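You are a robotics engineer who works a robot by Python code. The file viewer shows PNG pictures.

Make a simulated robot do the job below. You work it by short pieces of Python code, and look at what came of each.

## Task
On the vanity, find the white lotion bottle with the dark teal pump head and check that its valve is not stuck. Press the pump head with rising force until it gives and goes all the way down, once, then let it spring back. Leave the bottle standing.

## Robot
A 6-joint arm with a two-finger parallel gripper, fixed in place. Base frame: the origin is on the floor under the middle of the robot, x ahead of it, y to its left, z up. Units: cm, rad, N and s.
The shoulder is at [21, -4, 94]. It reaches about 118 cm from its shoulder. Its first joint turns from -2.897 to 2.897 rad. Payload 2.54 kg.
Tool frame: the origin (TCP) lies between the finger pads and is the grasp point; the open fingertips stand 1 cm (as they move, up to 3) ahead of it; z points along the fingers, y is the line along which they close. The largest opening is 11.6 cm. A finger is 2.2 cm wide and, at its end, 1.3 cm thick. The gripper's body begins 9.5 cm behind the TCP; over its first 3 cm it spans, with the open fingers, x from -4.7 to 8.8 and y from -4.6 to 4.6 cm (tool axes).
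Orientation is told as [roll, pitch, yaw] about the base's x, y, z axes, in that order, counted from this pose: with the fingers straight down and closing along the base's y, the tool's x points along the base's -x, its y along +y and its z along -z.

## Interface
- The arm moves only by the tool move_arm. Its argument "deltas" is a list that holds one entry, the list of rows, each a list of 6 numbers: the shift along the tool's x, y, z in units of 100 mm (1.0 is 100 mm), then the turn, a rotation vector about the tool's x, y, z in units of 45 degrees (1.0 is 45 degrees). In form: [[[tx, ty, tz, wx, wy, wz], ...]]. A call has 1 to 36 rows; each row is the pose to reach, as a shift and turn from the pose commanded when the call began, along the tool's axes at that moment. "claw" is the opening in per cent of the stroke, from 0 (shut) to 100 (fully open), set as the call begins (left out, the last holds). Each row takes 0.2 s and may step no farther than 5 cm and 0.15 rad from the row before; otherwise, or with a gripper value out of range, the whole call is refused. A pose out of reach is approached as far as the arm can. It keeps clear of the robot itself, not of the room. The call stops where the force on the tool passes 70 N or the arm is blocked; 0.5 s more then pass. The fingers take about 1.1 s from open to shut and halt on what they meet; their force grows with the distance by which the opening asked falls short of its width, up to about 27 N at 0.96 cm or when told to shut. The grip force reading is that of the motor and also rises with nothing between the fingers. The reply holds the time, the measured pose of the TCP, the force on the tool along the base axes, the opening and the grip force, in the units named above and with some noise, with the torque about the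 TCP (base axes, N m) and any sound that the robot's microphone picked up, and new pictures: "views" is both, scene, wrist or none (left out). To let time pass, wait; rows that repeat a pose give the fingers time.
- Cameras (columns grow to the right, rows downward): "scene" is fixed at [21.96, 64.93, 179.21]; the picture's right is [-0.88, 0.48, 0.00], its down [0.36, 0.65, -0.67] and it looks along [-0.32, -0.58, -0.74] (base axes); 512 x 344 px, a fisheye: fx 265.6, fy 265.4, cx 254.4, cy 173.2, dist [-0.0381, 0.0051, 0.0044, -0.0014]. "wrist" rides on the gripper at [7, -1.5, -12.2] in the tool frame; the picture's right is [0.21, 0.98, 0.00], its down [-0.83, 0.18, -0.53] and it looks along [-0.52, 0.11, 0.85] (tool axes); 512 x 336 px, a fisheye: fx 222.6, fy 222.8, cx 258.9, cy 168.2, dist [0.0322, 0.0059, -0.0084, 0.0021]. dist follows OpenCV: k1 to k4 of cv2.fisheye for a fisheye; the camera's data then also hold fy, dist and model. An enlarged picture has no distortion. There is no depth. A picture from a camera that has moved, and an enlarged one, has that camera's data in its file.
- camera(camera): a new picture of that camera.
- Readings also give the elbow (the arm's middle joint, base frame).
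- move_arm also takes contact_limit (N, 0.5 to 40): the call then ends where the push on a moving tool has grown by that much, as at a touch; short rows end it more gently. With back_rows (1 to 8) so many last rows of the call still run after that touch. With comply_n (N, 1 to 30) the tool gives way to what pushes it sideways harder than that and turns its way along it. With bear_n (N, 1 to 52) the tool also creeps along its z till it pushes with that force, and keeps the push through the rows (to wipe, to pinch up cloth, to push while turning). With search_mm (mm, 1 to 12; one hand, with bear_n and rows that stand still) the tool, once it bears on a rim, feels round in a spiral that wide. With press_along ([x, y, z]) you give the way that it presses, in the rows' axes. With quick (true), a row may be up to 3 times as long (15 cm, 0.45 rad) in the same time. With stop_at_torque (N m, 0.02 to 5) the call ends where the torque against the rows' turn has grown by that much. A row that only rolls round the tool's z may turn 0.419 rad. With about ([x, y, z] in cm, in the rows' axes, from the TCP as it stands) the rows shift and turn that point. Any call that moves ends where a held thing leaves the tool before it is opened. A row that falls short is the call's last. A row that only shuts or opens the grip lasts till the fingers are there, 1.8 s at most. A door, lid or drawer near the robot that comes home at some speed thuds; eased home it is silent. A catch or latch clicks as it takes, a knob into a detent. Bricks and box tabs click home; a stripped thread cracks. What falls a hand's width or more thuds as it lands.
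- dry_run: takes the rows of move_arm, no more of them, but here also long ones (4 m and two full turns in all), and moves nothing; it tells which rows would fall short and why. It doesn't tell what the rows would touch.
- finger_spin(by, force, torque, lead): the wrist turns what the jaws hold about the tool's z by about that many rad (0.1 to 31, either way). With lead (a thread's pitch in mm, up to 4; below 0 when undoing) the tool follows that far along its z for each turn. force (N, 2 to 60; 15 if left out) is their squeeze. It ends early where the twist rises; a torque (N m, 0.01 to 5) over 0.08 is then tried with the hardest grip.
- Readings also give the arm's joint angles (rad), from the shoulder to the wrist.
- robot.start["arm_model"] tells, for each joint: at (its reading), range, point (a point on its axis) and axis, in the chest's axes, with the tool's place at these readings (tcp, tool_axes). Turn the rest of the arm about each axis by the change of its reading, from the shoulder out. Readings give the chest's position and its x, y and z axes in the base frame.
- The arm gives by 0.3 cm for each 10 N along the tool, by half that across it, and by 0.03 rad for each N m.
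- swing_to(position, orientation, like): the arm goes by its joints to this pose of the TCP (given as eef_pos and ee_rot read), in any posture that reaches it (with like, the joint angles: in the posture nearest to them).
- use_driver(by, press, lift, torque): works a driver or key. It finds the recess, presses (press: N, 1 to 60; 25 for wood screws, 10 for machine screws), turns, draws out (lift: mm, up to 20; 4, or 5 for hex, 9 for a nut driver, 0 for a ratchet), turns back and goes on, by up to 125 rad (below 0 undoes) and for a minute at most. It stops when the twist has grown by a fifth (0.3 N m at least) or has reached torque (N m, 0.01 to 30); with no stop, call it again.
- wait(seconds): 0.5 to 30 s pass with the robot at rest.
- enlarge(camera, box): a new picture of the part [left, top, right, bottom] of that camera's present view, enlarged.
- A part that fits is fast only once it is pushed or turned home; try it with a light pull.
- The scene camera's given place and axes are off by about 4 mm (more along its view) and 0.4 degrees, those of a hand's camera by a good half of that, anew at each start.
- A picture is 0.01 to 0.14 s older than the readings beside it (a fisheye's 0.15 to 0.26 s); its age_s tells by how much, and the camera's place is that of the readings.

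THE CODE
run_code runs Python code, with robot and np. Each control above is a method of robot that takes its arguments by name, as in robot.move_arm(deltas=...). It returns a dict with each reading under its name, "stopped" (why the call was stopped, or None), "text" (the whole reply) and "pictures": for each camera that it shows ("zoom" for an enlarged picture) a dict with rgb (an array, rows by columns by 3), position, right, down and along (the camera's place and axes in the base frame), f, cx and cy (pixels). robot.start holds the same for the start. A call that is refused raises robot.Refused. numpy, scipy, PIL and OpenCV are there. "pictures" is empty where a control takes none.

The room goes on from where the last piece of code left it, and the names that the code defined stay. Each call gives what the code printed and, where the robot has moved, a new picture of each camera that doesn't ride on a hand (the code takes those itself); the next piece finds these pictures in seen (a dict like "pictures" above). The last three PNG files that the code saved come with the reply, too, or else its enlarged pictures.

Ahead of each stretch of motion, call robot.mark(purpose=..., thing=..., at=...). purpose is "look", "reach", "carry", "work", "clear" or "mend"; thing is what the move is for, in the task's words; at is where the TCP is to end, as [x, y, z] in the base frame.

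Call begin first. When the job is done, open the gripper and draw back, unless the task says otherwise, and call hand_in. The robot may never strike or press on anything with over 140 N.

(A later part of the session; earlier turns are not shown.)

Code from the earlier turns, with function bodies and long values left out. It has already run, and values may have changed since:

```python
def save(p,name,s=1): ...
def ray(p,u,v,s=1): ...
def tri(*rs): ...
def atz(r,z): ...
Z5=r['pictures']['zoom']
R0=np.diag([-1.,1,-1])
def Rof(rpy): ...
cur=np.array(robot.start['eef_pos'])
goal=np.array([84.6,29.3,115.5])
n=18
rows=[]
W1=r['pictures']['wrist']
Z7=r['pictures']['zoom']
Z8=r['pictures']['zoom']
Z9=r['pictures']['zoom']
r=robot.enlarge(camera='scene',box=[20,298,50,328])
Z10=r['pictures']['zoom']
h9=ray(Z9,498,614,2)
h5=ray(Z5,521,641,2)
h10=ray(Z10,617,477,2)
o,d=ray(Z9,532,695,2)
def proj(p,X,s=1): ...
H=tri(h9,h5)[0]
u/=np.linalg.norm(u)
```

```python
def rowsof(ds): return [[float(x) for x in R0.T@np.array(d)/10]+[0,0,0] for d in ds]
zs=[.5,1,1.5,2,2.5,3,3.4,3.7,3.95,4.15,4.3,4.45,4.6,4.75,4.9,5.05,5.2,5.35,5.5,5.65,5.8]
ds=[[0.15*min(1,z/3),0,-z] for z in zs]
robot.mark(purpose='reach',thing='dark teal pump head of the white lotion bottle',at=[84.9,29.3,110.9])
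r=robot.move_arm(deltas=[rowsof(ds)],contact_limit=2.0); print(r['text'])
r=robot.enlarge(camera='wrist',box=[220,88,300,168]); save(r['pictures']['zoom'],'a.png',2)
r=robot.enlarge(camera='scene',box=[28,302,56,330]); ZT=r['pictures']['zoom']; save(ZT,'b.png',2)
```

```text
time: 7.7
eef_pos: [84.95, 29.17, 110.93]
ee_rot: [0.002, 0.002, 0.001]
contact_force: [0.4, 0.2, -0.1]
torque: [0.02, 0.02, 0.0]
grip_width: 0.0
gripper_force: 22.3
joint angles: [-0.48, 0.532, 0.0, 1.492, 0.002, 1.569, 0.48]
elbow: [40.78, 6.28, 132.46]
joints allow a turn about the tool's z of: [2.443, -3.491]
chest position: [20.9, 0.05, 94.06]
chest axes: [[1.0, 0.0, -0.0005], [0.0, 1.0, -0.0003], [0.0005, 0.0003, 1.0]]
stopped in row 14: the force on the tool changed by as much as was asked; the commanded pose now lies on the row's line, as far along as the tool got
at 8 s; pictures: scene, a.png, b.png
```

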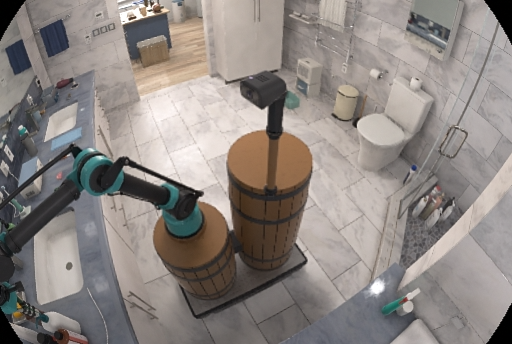

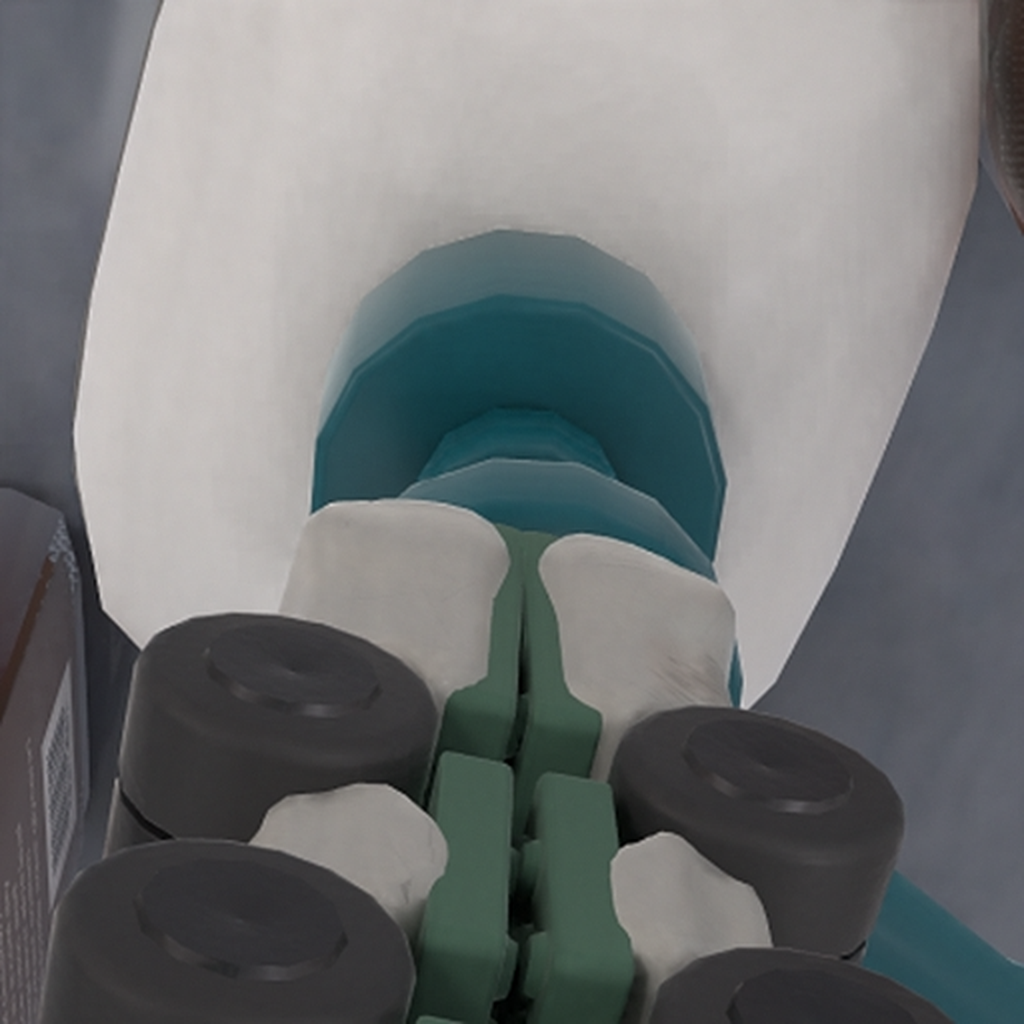

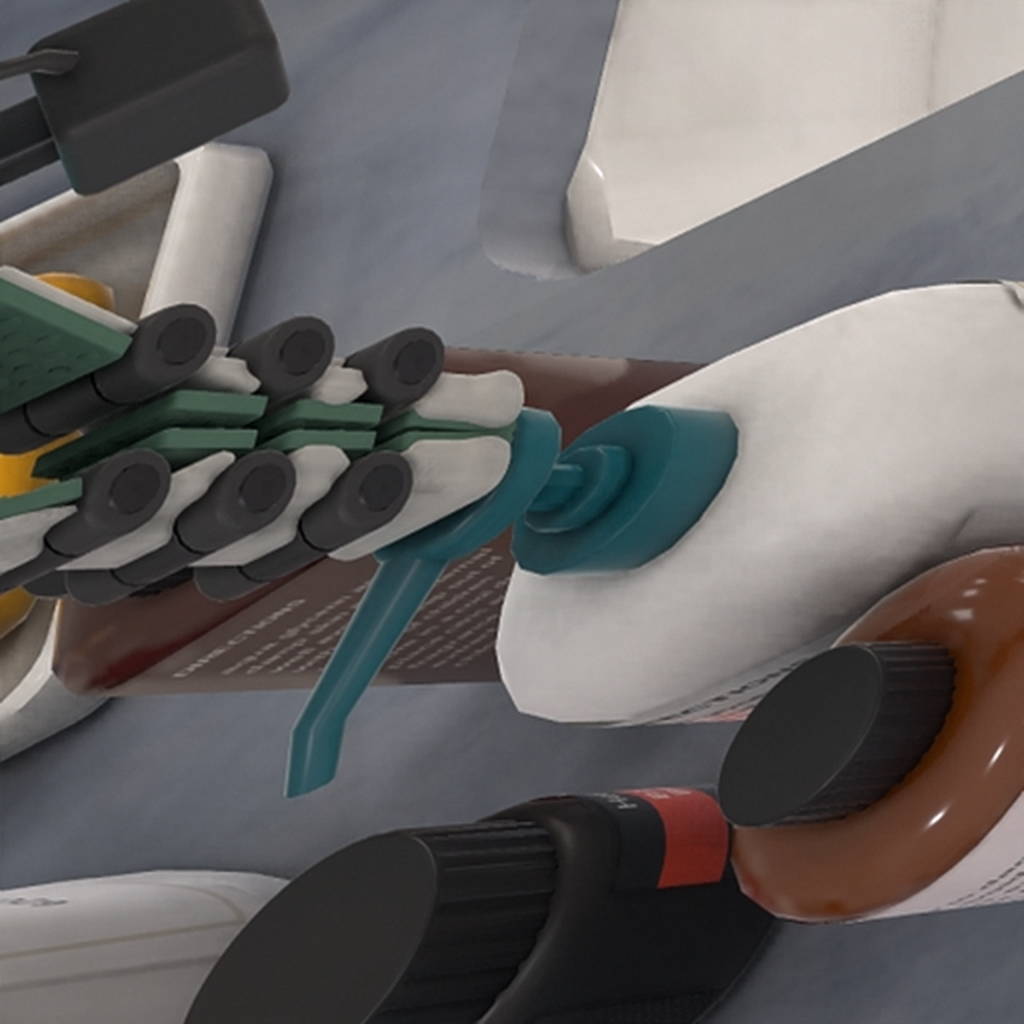

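```python
robot.mark(purpose='work',thing='dark teal pump head of the white lotion bottle',at=[84.9,29.25,109.0])
def press(d,n):
    r=robot.move_arm(deltas=[rowsof([[0,0,-d*i/n] for i in range(1,n+1)])]); print(r['text']); return r
r=press(1.3,9)
r=robot.enlarge(camera='wrist',box=[220,88,300,168]); save(r['pictures']['zoom'],'a.png',2)
r=robot.enlarge(camera='scene',box=[28,302,56,330]); ZP1=r['pictures']['zoom']; save(ZP1,'b.png',2)
```

```text
time: 9.8
eef_pos: [84.89, 29.26, 110.2]
ee_rot: [0.002, -0.004, 0.0]
contact_force: [2.8, 0.1, 10.6]
torque: [-0.03, -0.08, 0.01]
grip_width: 0.0
gripper_force: 21.2
joint angles: [-0.48, 0.529, 0.0, 1.515, 0.0, 1.567, 0.48]
elbow: [40.76, 6.14, 132.34]
joints allow a turn about the tool's z of: [2.443, -3.491]
chest position: [20.89, 0.04, 94.06]
chest axes: [[1.0, 0.0, -0.0003], [0.0, 1.0, -0.0002], [0.0003, 0.0002, 1.0]]
at 10 s; pictures: scene, a.png, b.png
```

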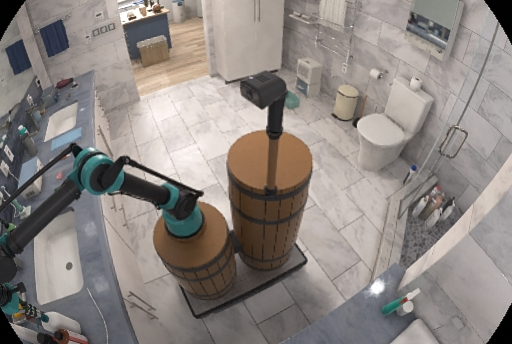

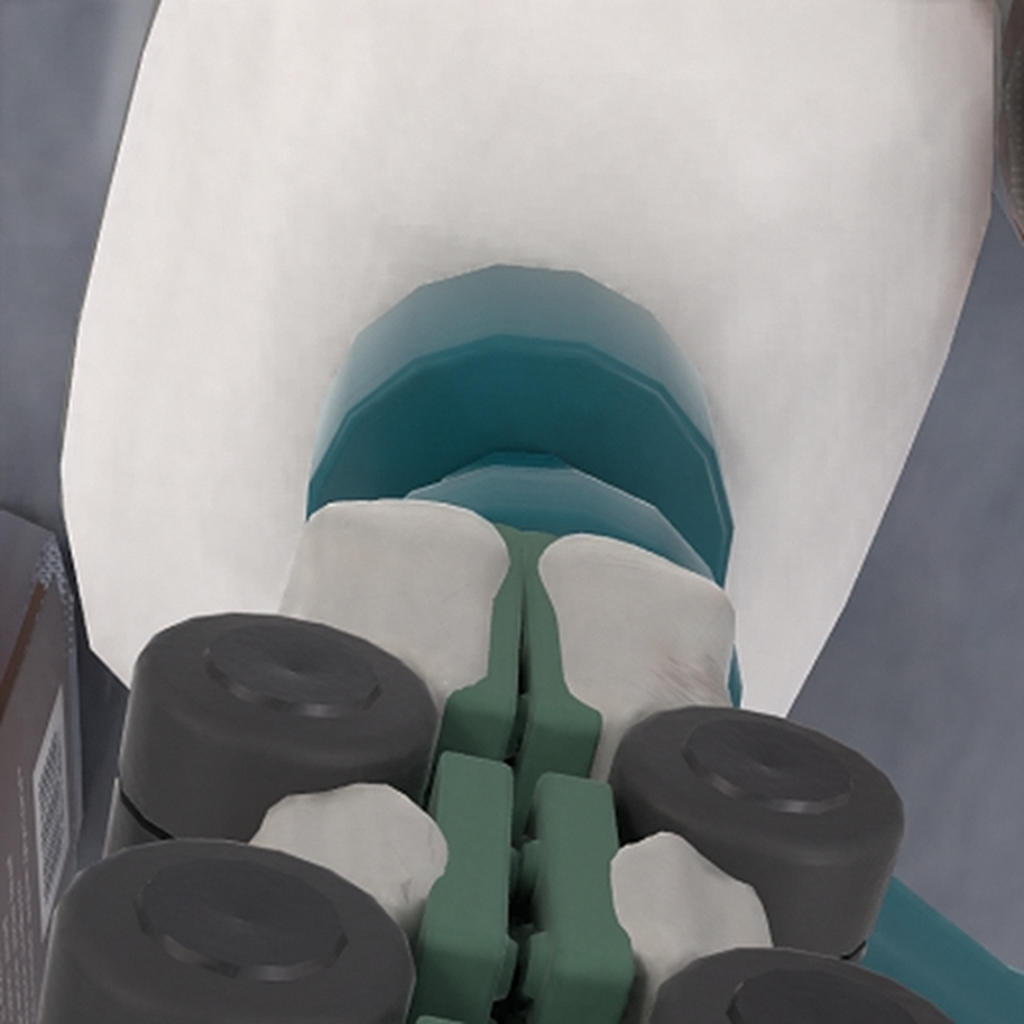

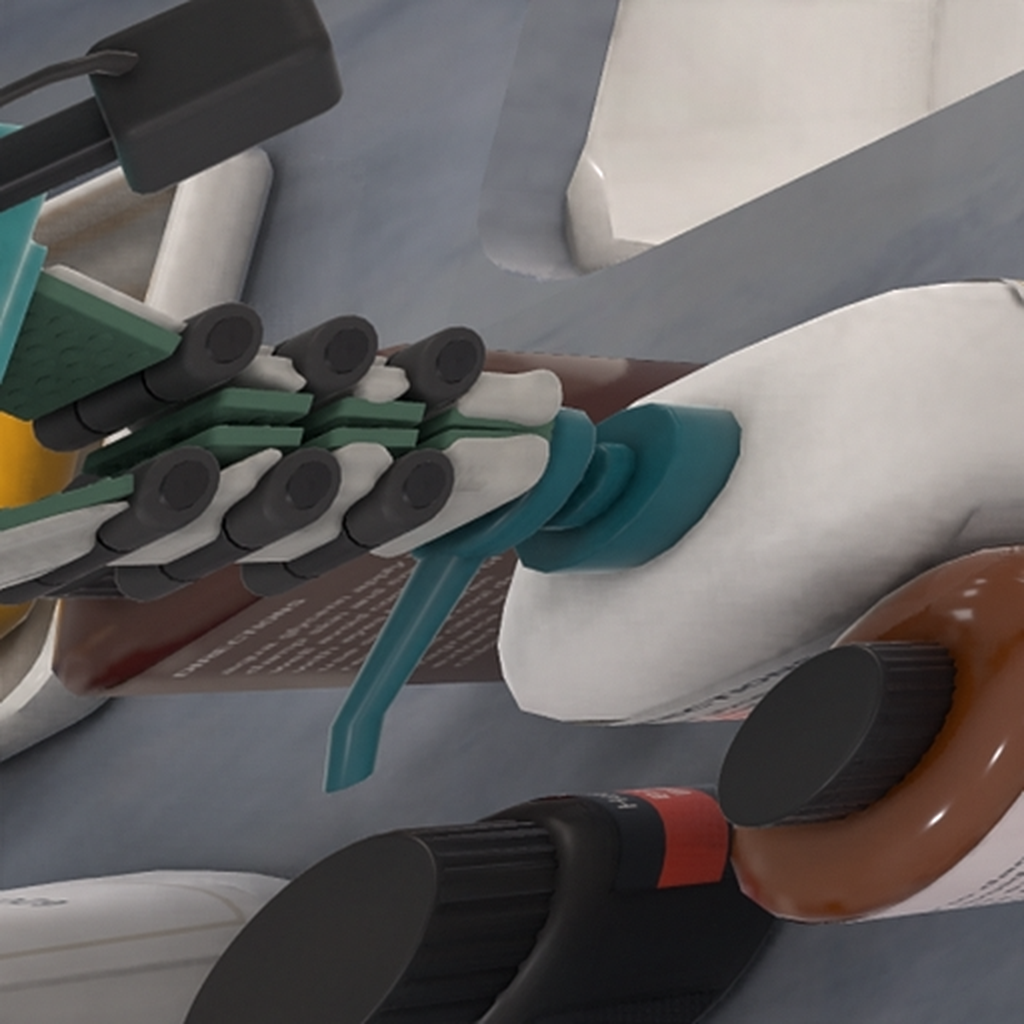

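```python
def press(d,n,dx=0,dy=0):
    r=robot.move_arm(deltas=[rowsof([[dx*i/n,dy*i/n,-d*i/n] for i in range(1,n+1)])]); print(r['text']); return r
r=press(1.7,10,dx=0.2,dy=0.04)
r=robot.enlarge(camera='wrist',box=[220,88,300,168]); save(r['pictures']['zoom'],'a.png',2)
r=robot.enlarge(camera='scene',box=[28,302,56,330]); ZP2=r['pictures']['zoom']; save(ZP2,'b.png',2)
```

```text
time: 11.9
eef_pos: [84.97, 29.35, 109.52]
ee_rot: [0.002, -0.005, 0.0]
contact_force: [3.0, -0.7, 37.5]
torque: [-0.02, -0.08, 0.01]
grip_width: 0.0
gripper_force: 21.3
joint angles: [-0.48, 0.529, 0.0, 1.532, 0.0, 1.566, 0.482]
elbow: [40.76, 6.14, 132.34]
joints allow a turn about the tool's z of: [2.443, -3.491]
chest position: [20.84, 0.01, 94.08]
chest axes: [[1.0, 0.0, 0.0003], [0.0, 1.0, 0.0001], [-0.0003, -0.0001, 1.0]]
at 12 s; pictures: scene, a.png, b.png
```

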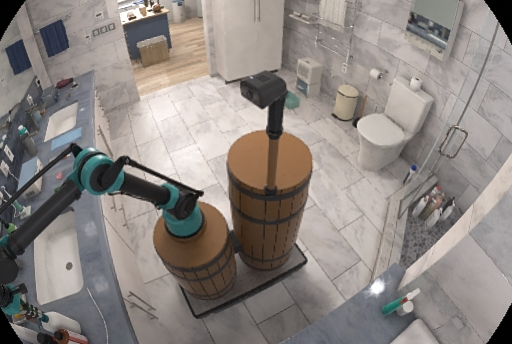

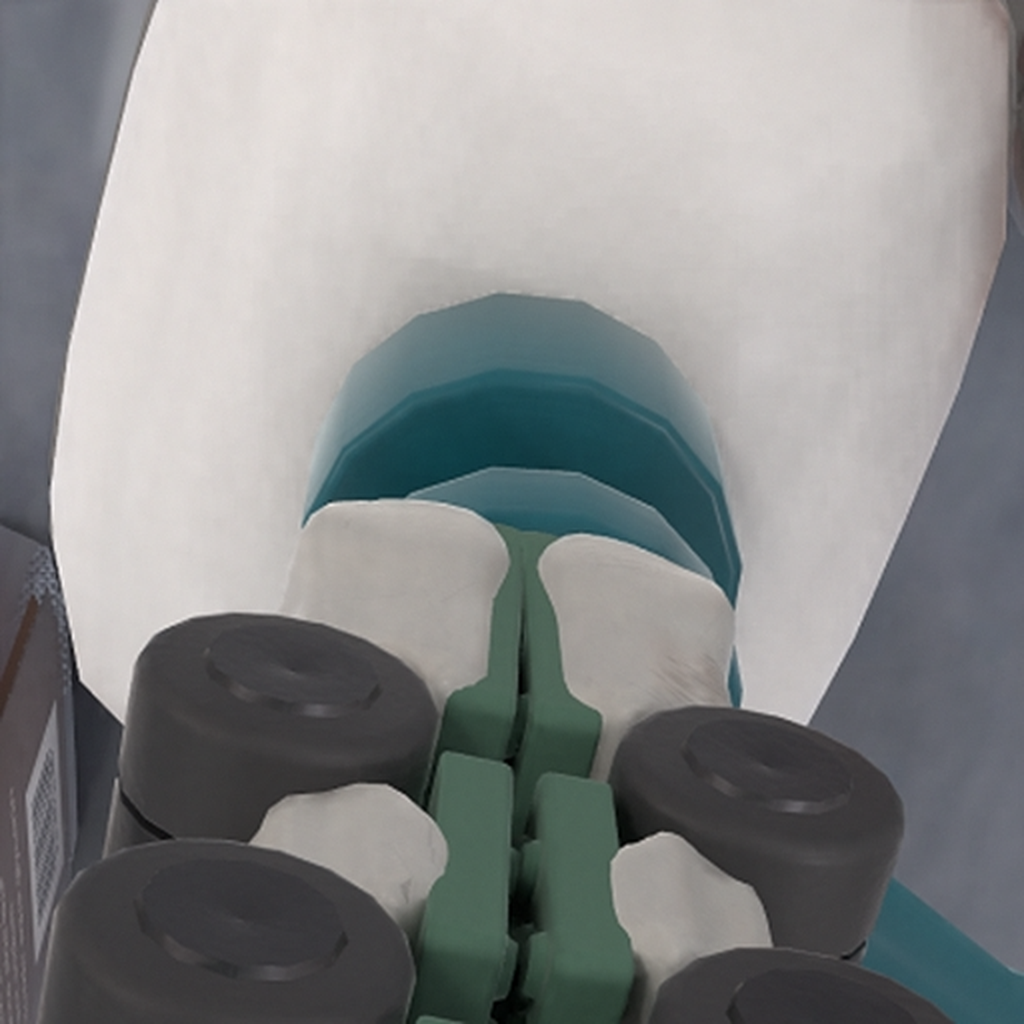

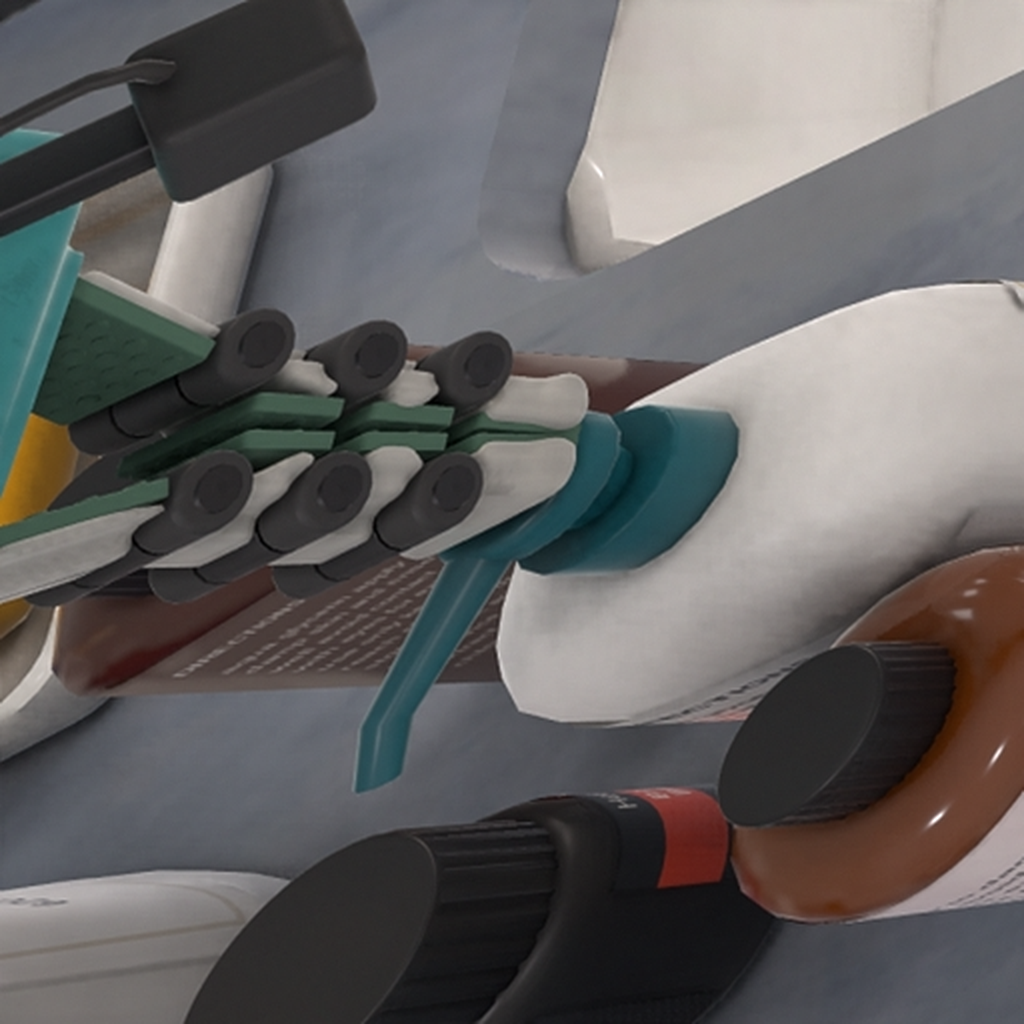

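```python
r=press(0.35,3,dx=0.04)
r=robot.enlarge(camera='wrist',box=[220,88,300,168]); save(r['pictures']['zoom'],'a.png',2)
r=robot.enlarge(camera='scene',box=[28,302,56,330]); ZP3=r['pictures']['zoom']; save(ZP3,'b.png',2)
def noz(Z):
    a=np.asarray(Z['rgb']).astype(float)[365:400,120:230]
    m=(a[...,1]-a[...,0]>30); ys,xs=np.nonzero(m); return round(xs.mean(),2),round(ys.mean(),2)
print([noz(Z) for Z in (ZT,ZP1,ZP2,ZP3)], proj(ZT,[86.6,33.7,105.8])-proj(ZT,[86.6,33.7,106.8]))
```

```text
time: 12.6
eef_pos: [84.97, 29.34, 109.51]
ee_rot: [0.003, -0.004, 0.0]
contact_force: [1.1, 0.2, 47.5]
torque: [0.06, -0.06, -0.02]
grip_width: 0.0
gripper_force: 21.3
joint angles: [-0.48, 0.531, 0.0, 1.534, 0.002, 1.567, 0.48]
elbow: [41.02, 6.32, 132.52]
joints allow a turn about the tool's z of: [2.443, -3.491]
chest position: [20.81, 0.03, 94.15]
chest axes: [[1.0, 0.0, 0.0006], [0.0, 1.0, 0.0002], [-0.0006, -0.0002, 1.0]]
[(np.float64(36.84), np.float64(14.83)), (np.float64(55.62), np.float64(13.72)), (np.float64(70.22), np.float64(13.62)), (np.float64(70.25), np.float64(13.46))] [24.21190522 -1.66168149]
at 13 s; pictures: scene, a.png, b.png
```

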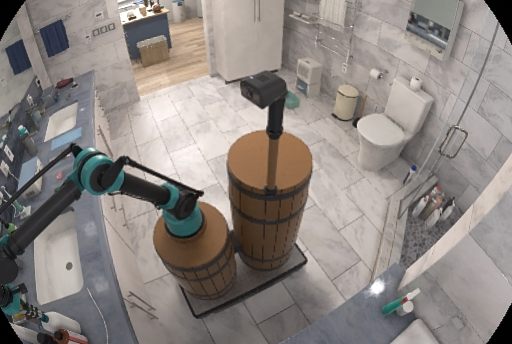

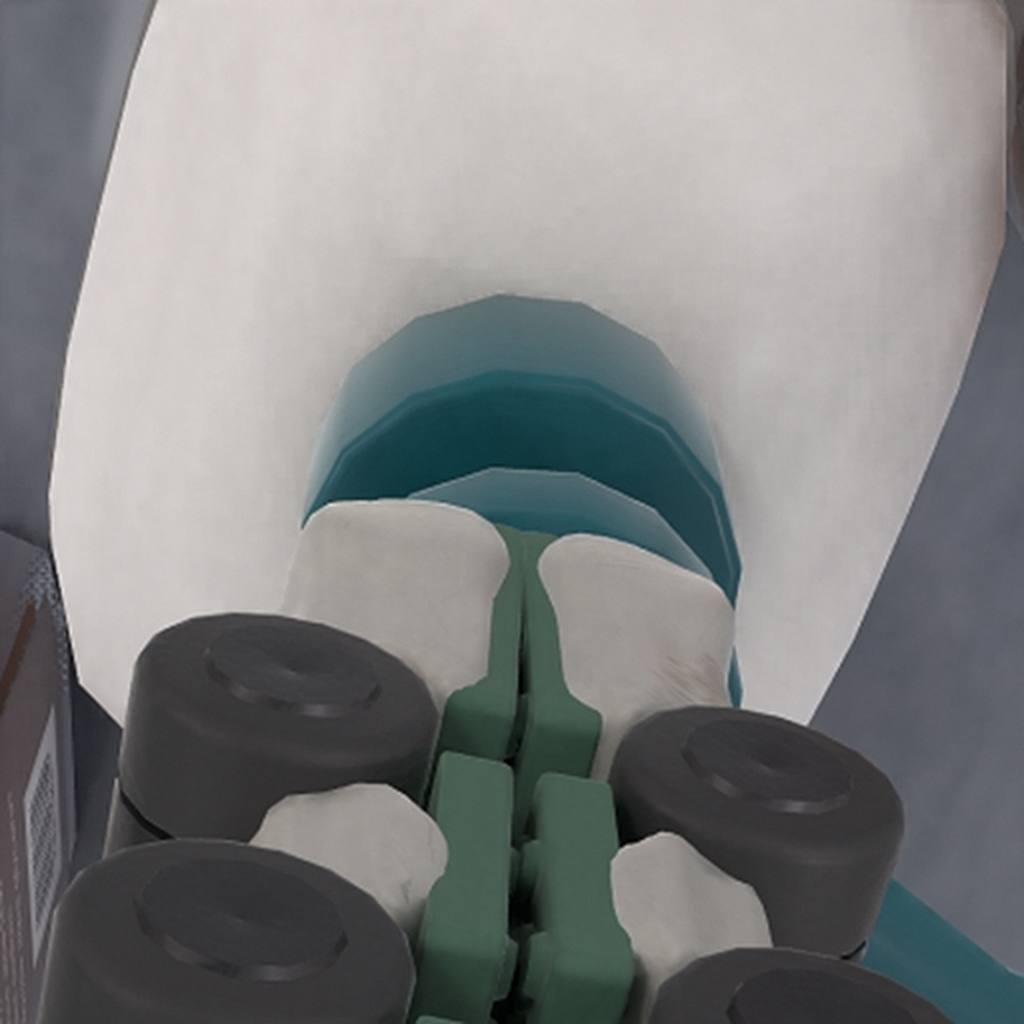

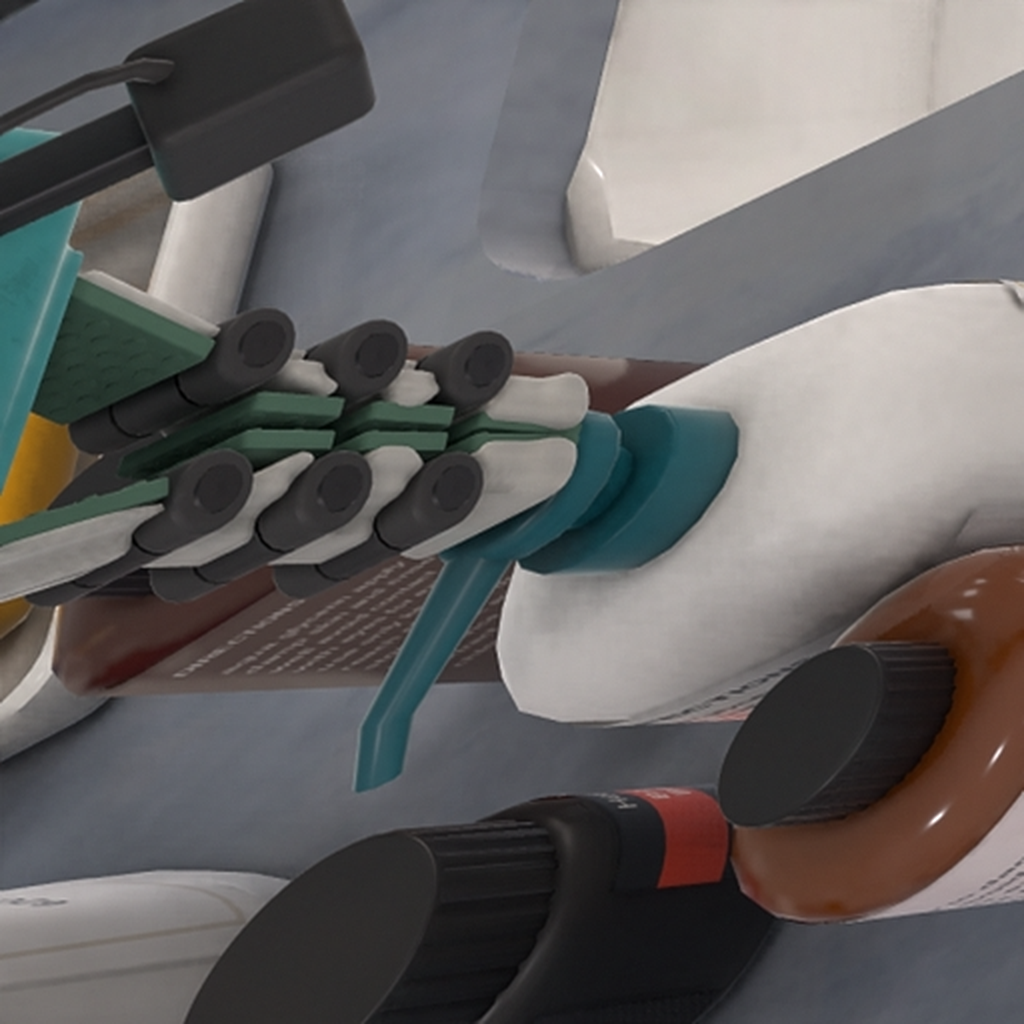

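```python
robot.mark(purpose='clear',thing='dark teal pump head of the white lotion bottle',at=[84.9,29.3,114.6])
zs=[.4,.9,1.4,1.9,2.4,2.9,3.5,4.3,5.5,7.0]
r=robot.move_arm(deltas=[rowsof([[-0.15*min(1,z/3),-0.03*min(1,z/3),z] for z in zs])]); print(r['text'])
if abs(r['contact_force'][2])<3:
    robot.mark(purpose='clear',thing='white lotion bottle',at=[74.9,24.3,126.6])
    n=8; ds=[]
    for i in range(1,n+1):
        t=i/n; s=t*t*(3-2*t); ds.append([-10*s**1.5,-5*s**1.5,12*np.sin(t*np.pi/2)])
    r=robot.move_arm(deltas=[rowsof(ds)],claw=100,views='wrist'); print(r['text'])
    save(r['pictures']['wrist'],'a.png',2)
r=robot.enlarge(camera='scene',box=[28,302,56,330]); ZE=r['pictures']['zoom']; save(ZE,'b.png',2)
print(noz(ZT),noz(ZE))
r=robot.enlarge(camera='scene',box=[0,254,130,344]); save(r['pictures']['zoom'],'c.png',2)
```

```text
time: 15.2
eef_pos: [84.85, 29.4, 114.66]
ee_rot: [0.002, 0.001, -0.001]
contact_force: [-0.4, -0.2, -0.6]
torque: [0.0, -0.01, -0.01]
grip_width: 0.0
gripper_force: 22.0
joint angles: [-0.482, 0.546, 0.0, 1.389, 0.002, 1.569, 0.482]
elbow: [41.58, 6.89, 131.82]
joints allow a turn about the tool's z of: [2.443, -3.491]
chest position: [21.21, -0.05, 93.91]
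chest axes: [[1.0, 0.0, -0.0005], [0.0, 1.0, -0.0003], [0.0005, 0.0003, 1.0]]
time: 17.1
eef_pos: [74.97, 24.42, 126.75]
ee_rot: [0.0, 0.001, -0.001]
contact_force: [0.2, -0.1, -0.1]
torque: [0.0, -0.01, 0.02]
grip_width: 11.57
gripper_force: 0.1
joint angles: [-0.483, 0.323, 0.0, 1.183, 0.0, 1.569, 0.483]
elbow: [33.48, 2.68, 136.0]
joints allow a turn about the tool's z of: [2.443, -3.491]
chest position: [21.21, -0.06, 93.91]
chest axes: [[1.0, 0.0, -0.0004], [0.0, 1.0, -0.0002], [0.0004, 0.0002, 1.0]]
(np.float64(36.84), np.float64(14.83)) (np.float64(36.51), np.float64(14.29))
at 17 s; pictures: scene, a.png, b.png, c.png
```

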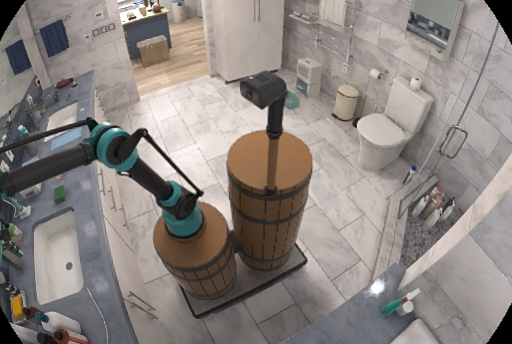

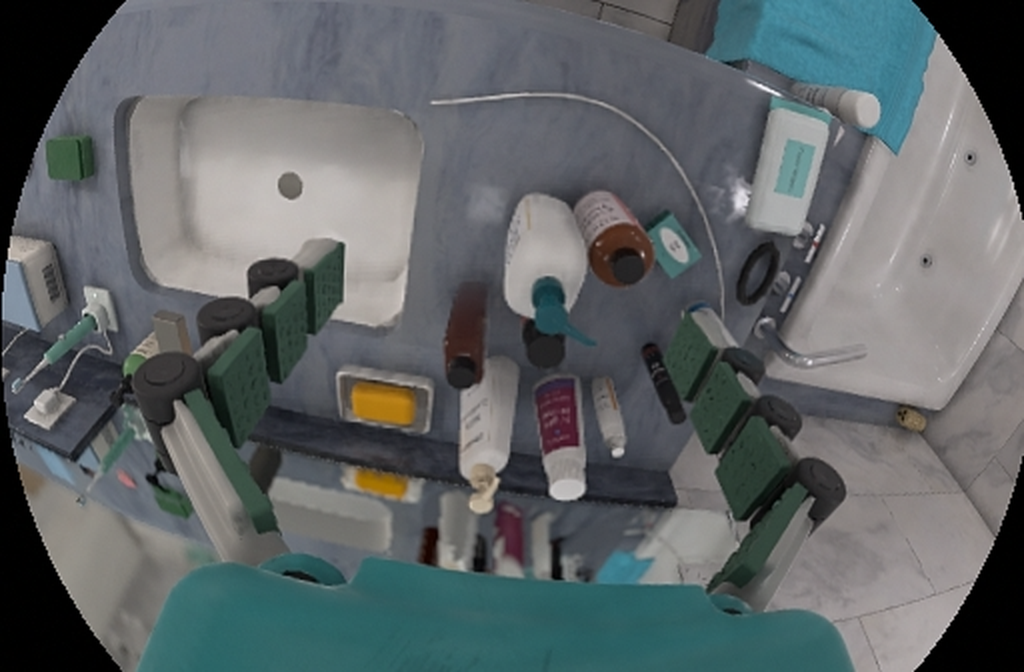

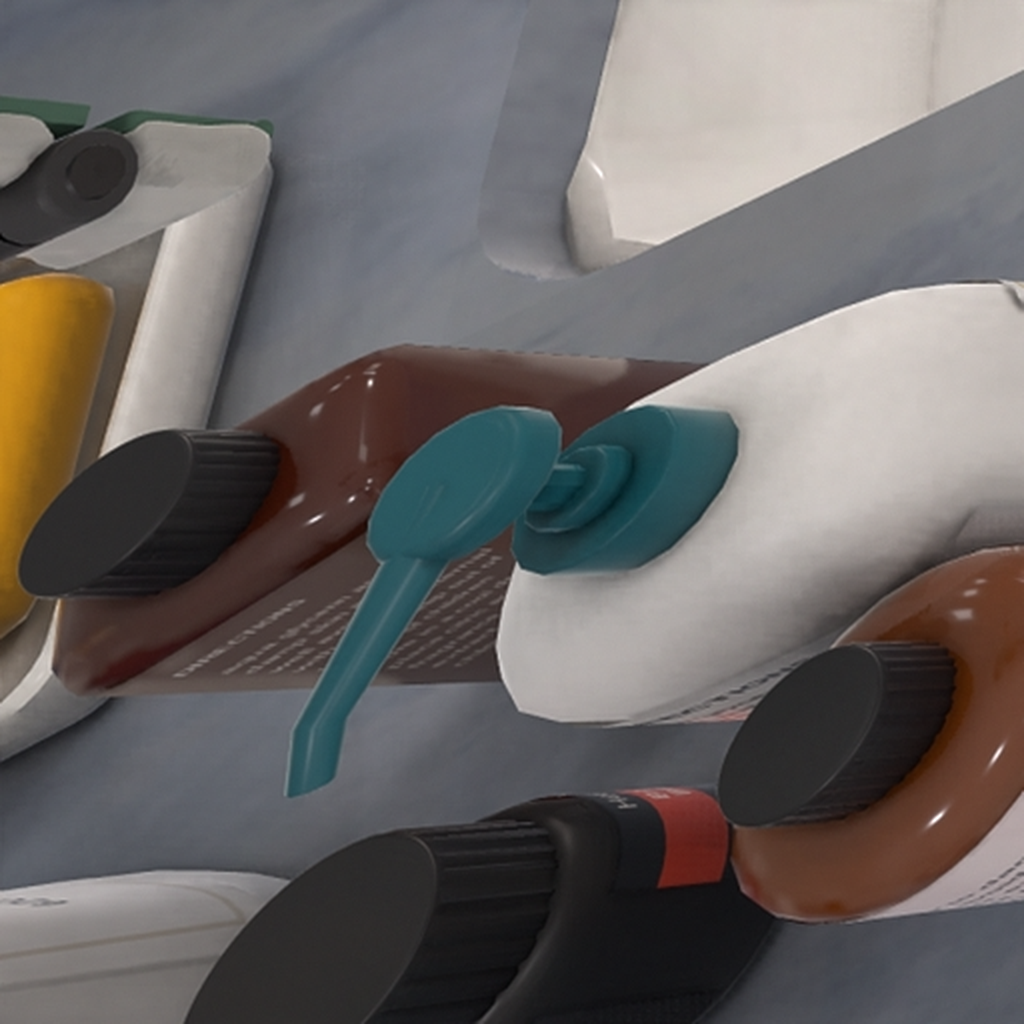

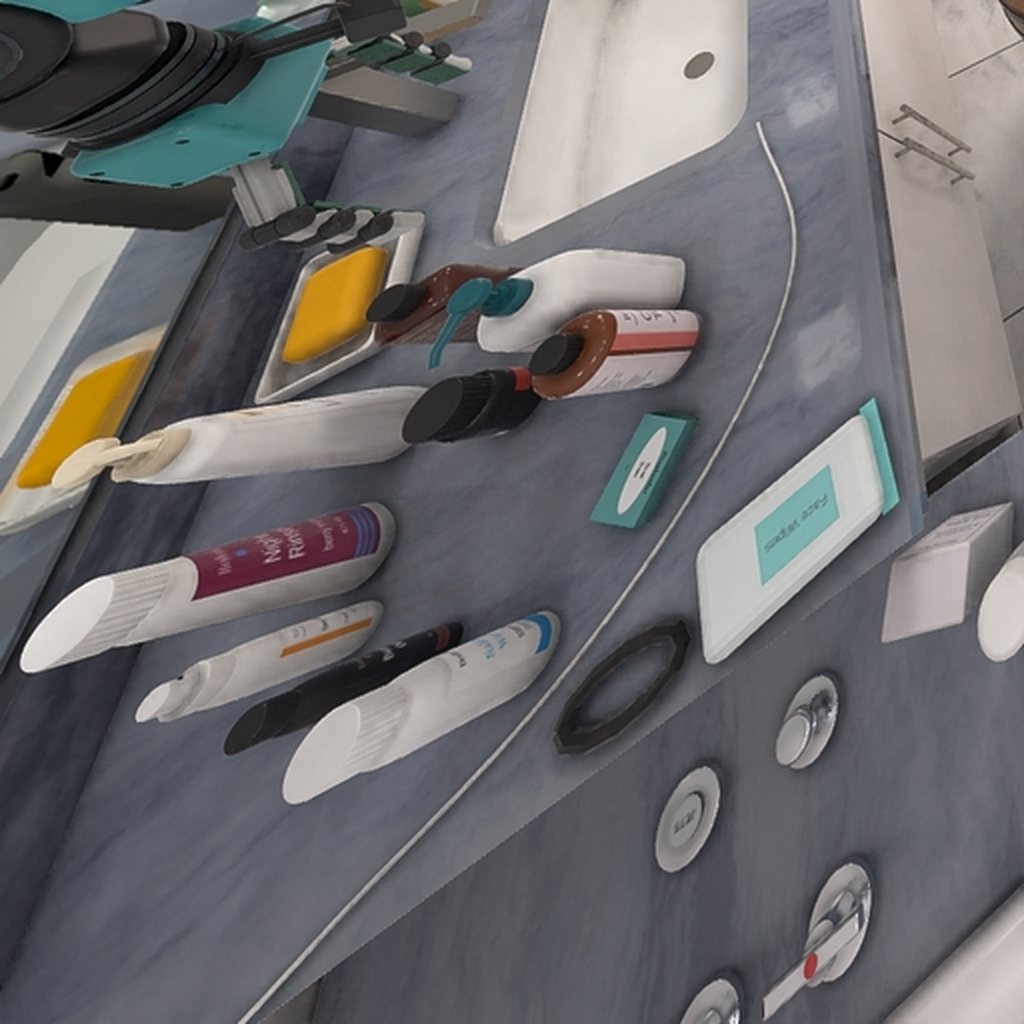

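Request:
hand_in()

```text
Handed in.
```

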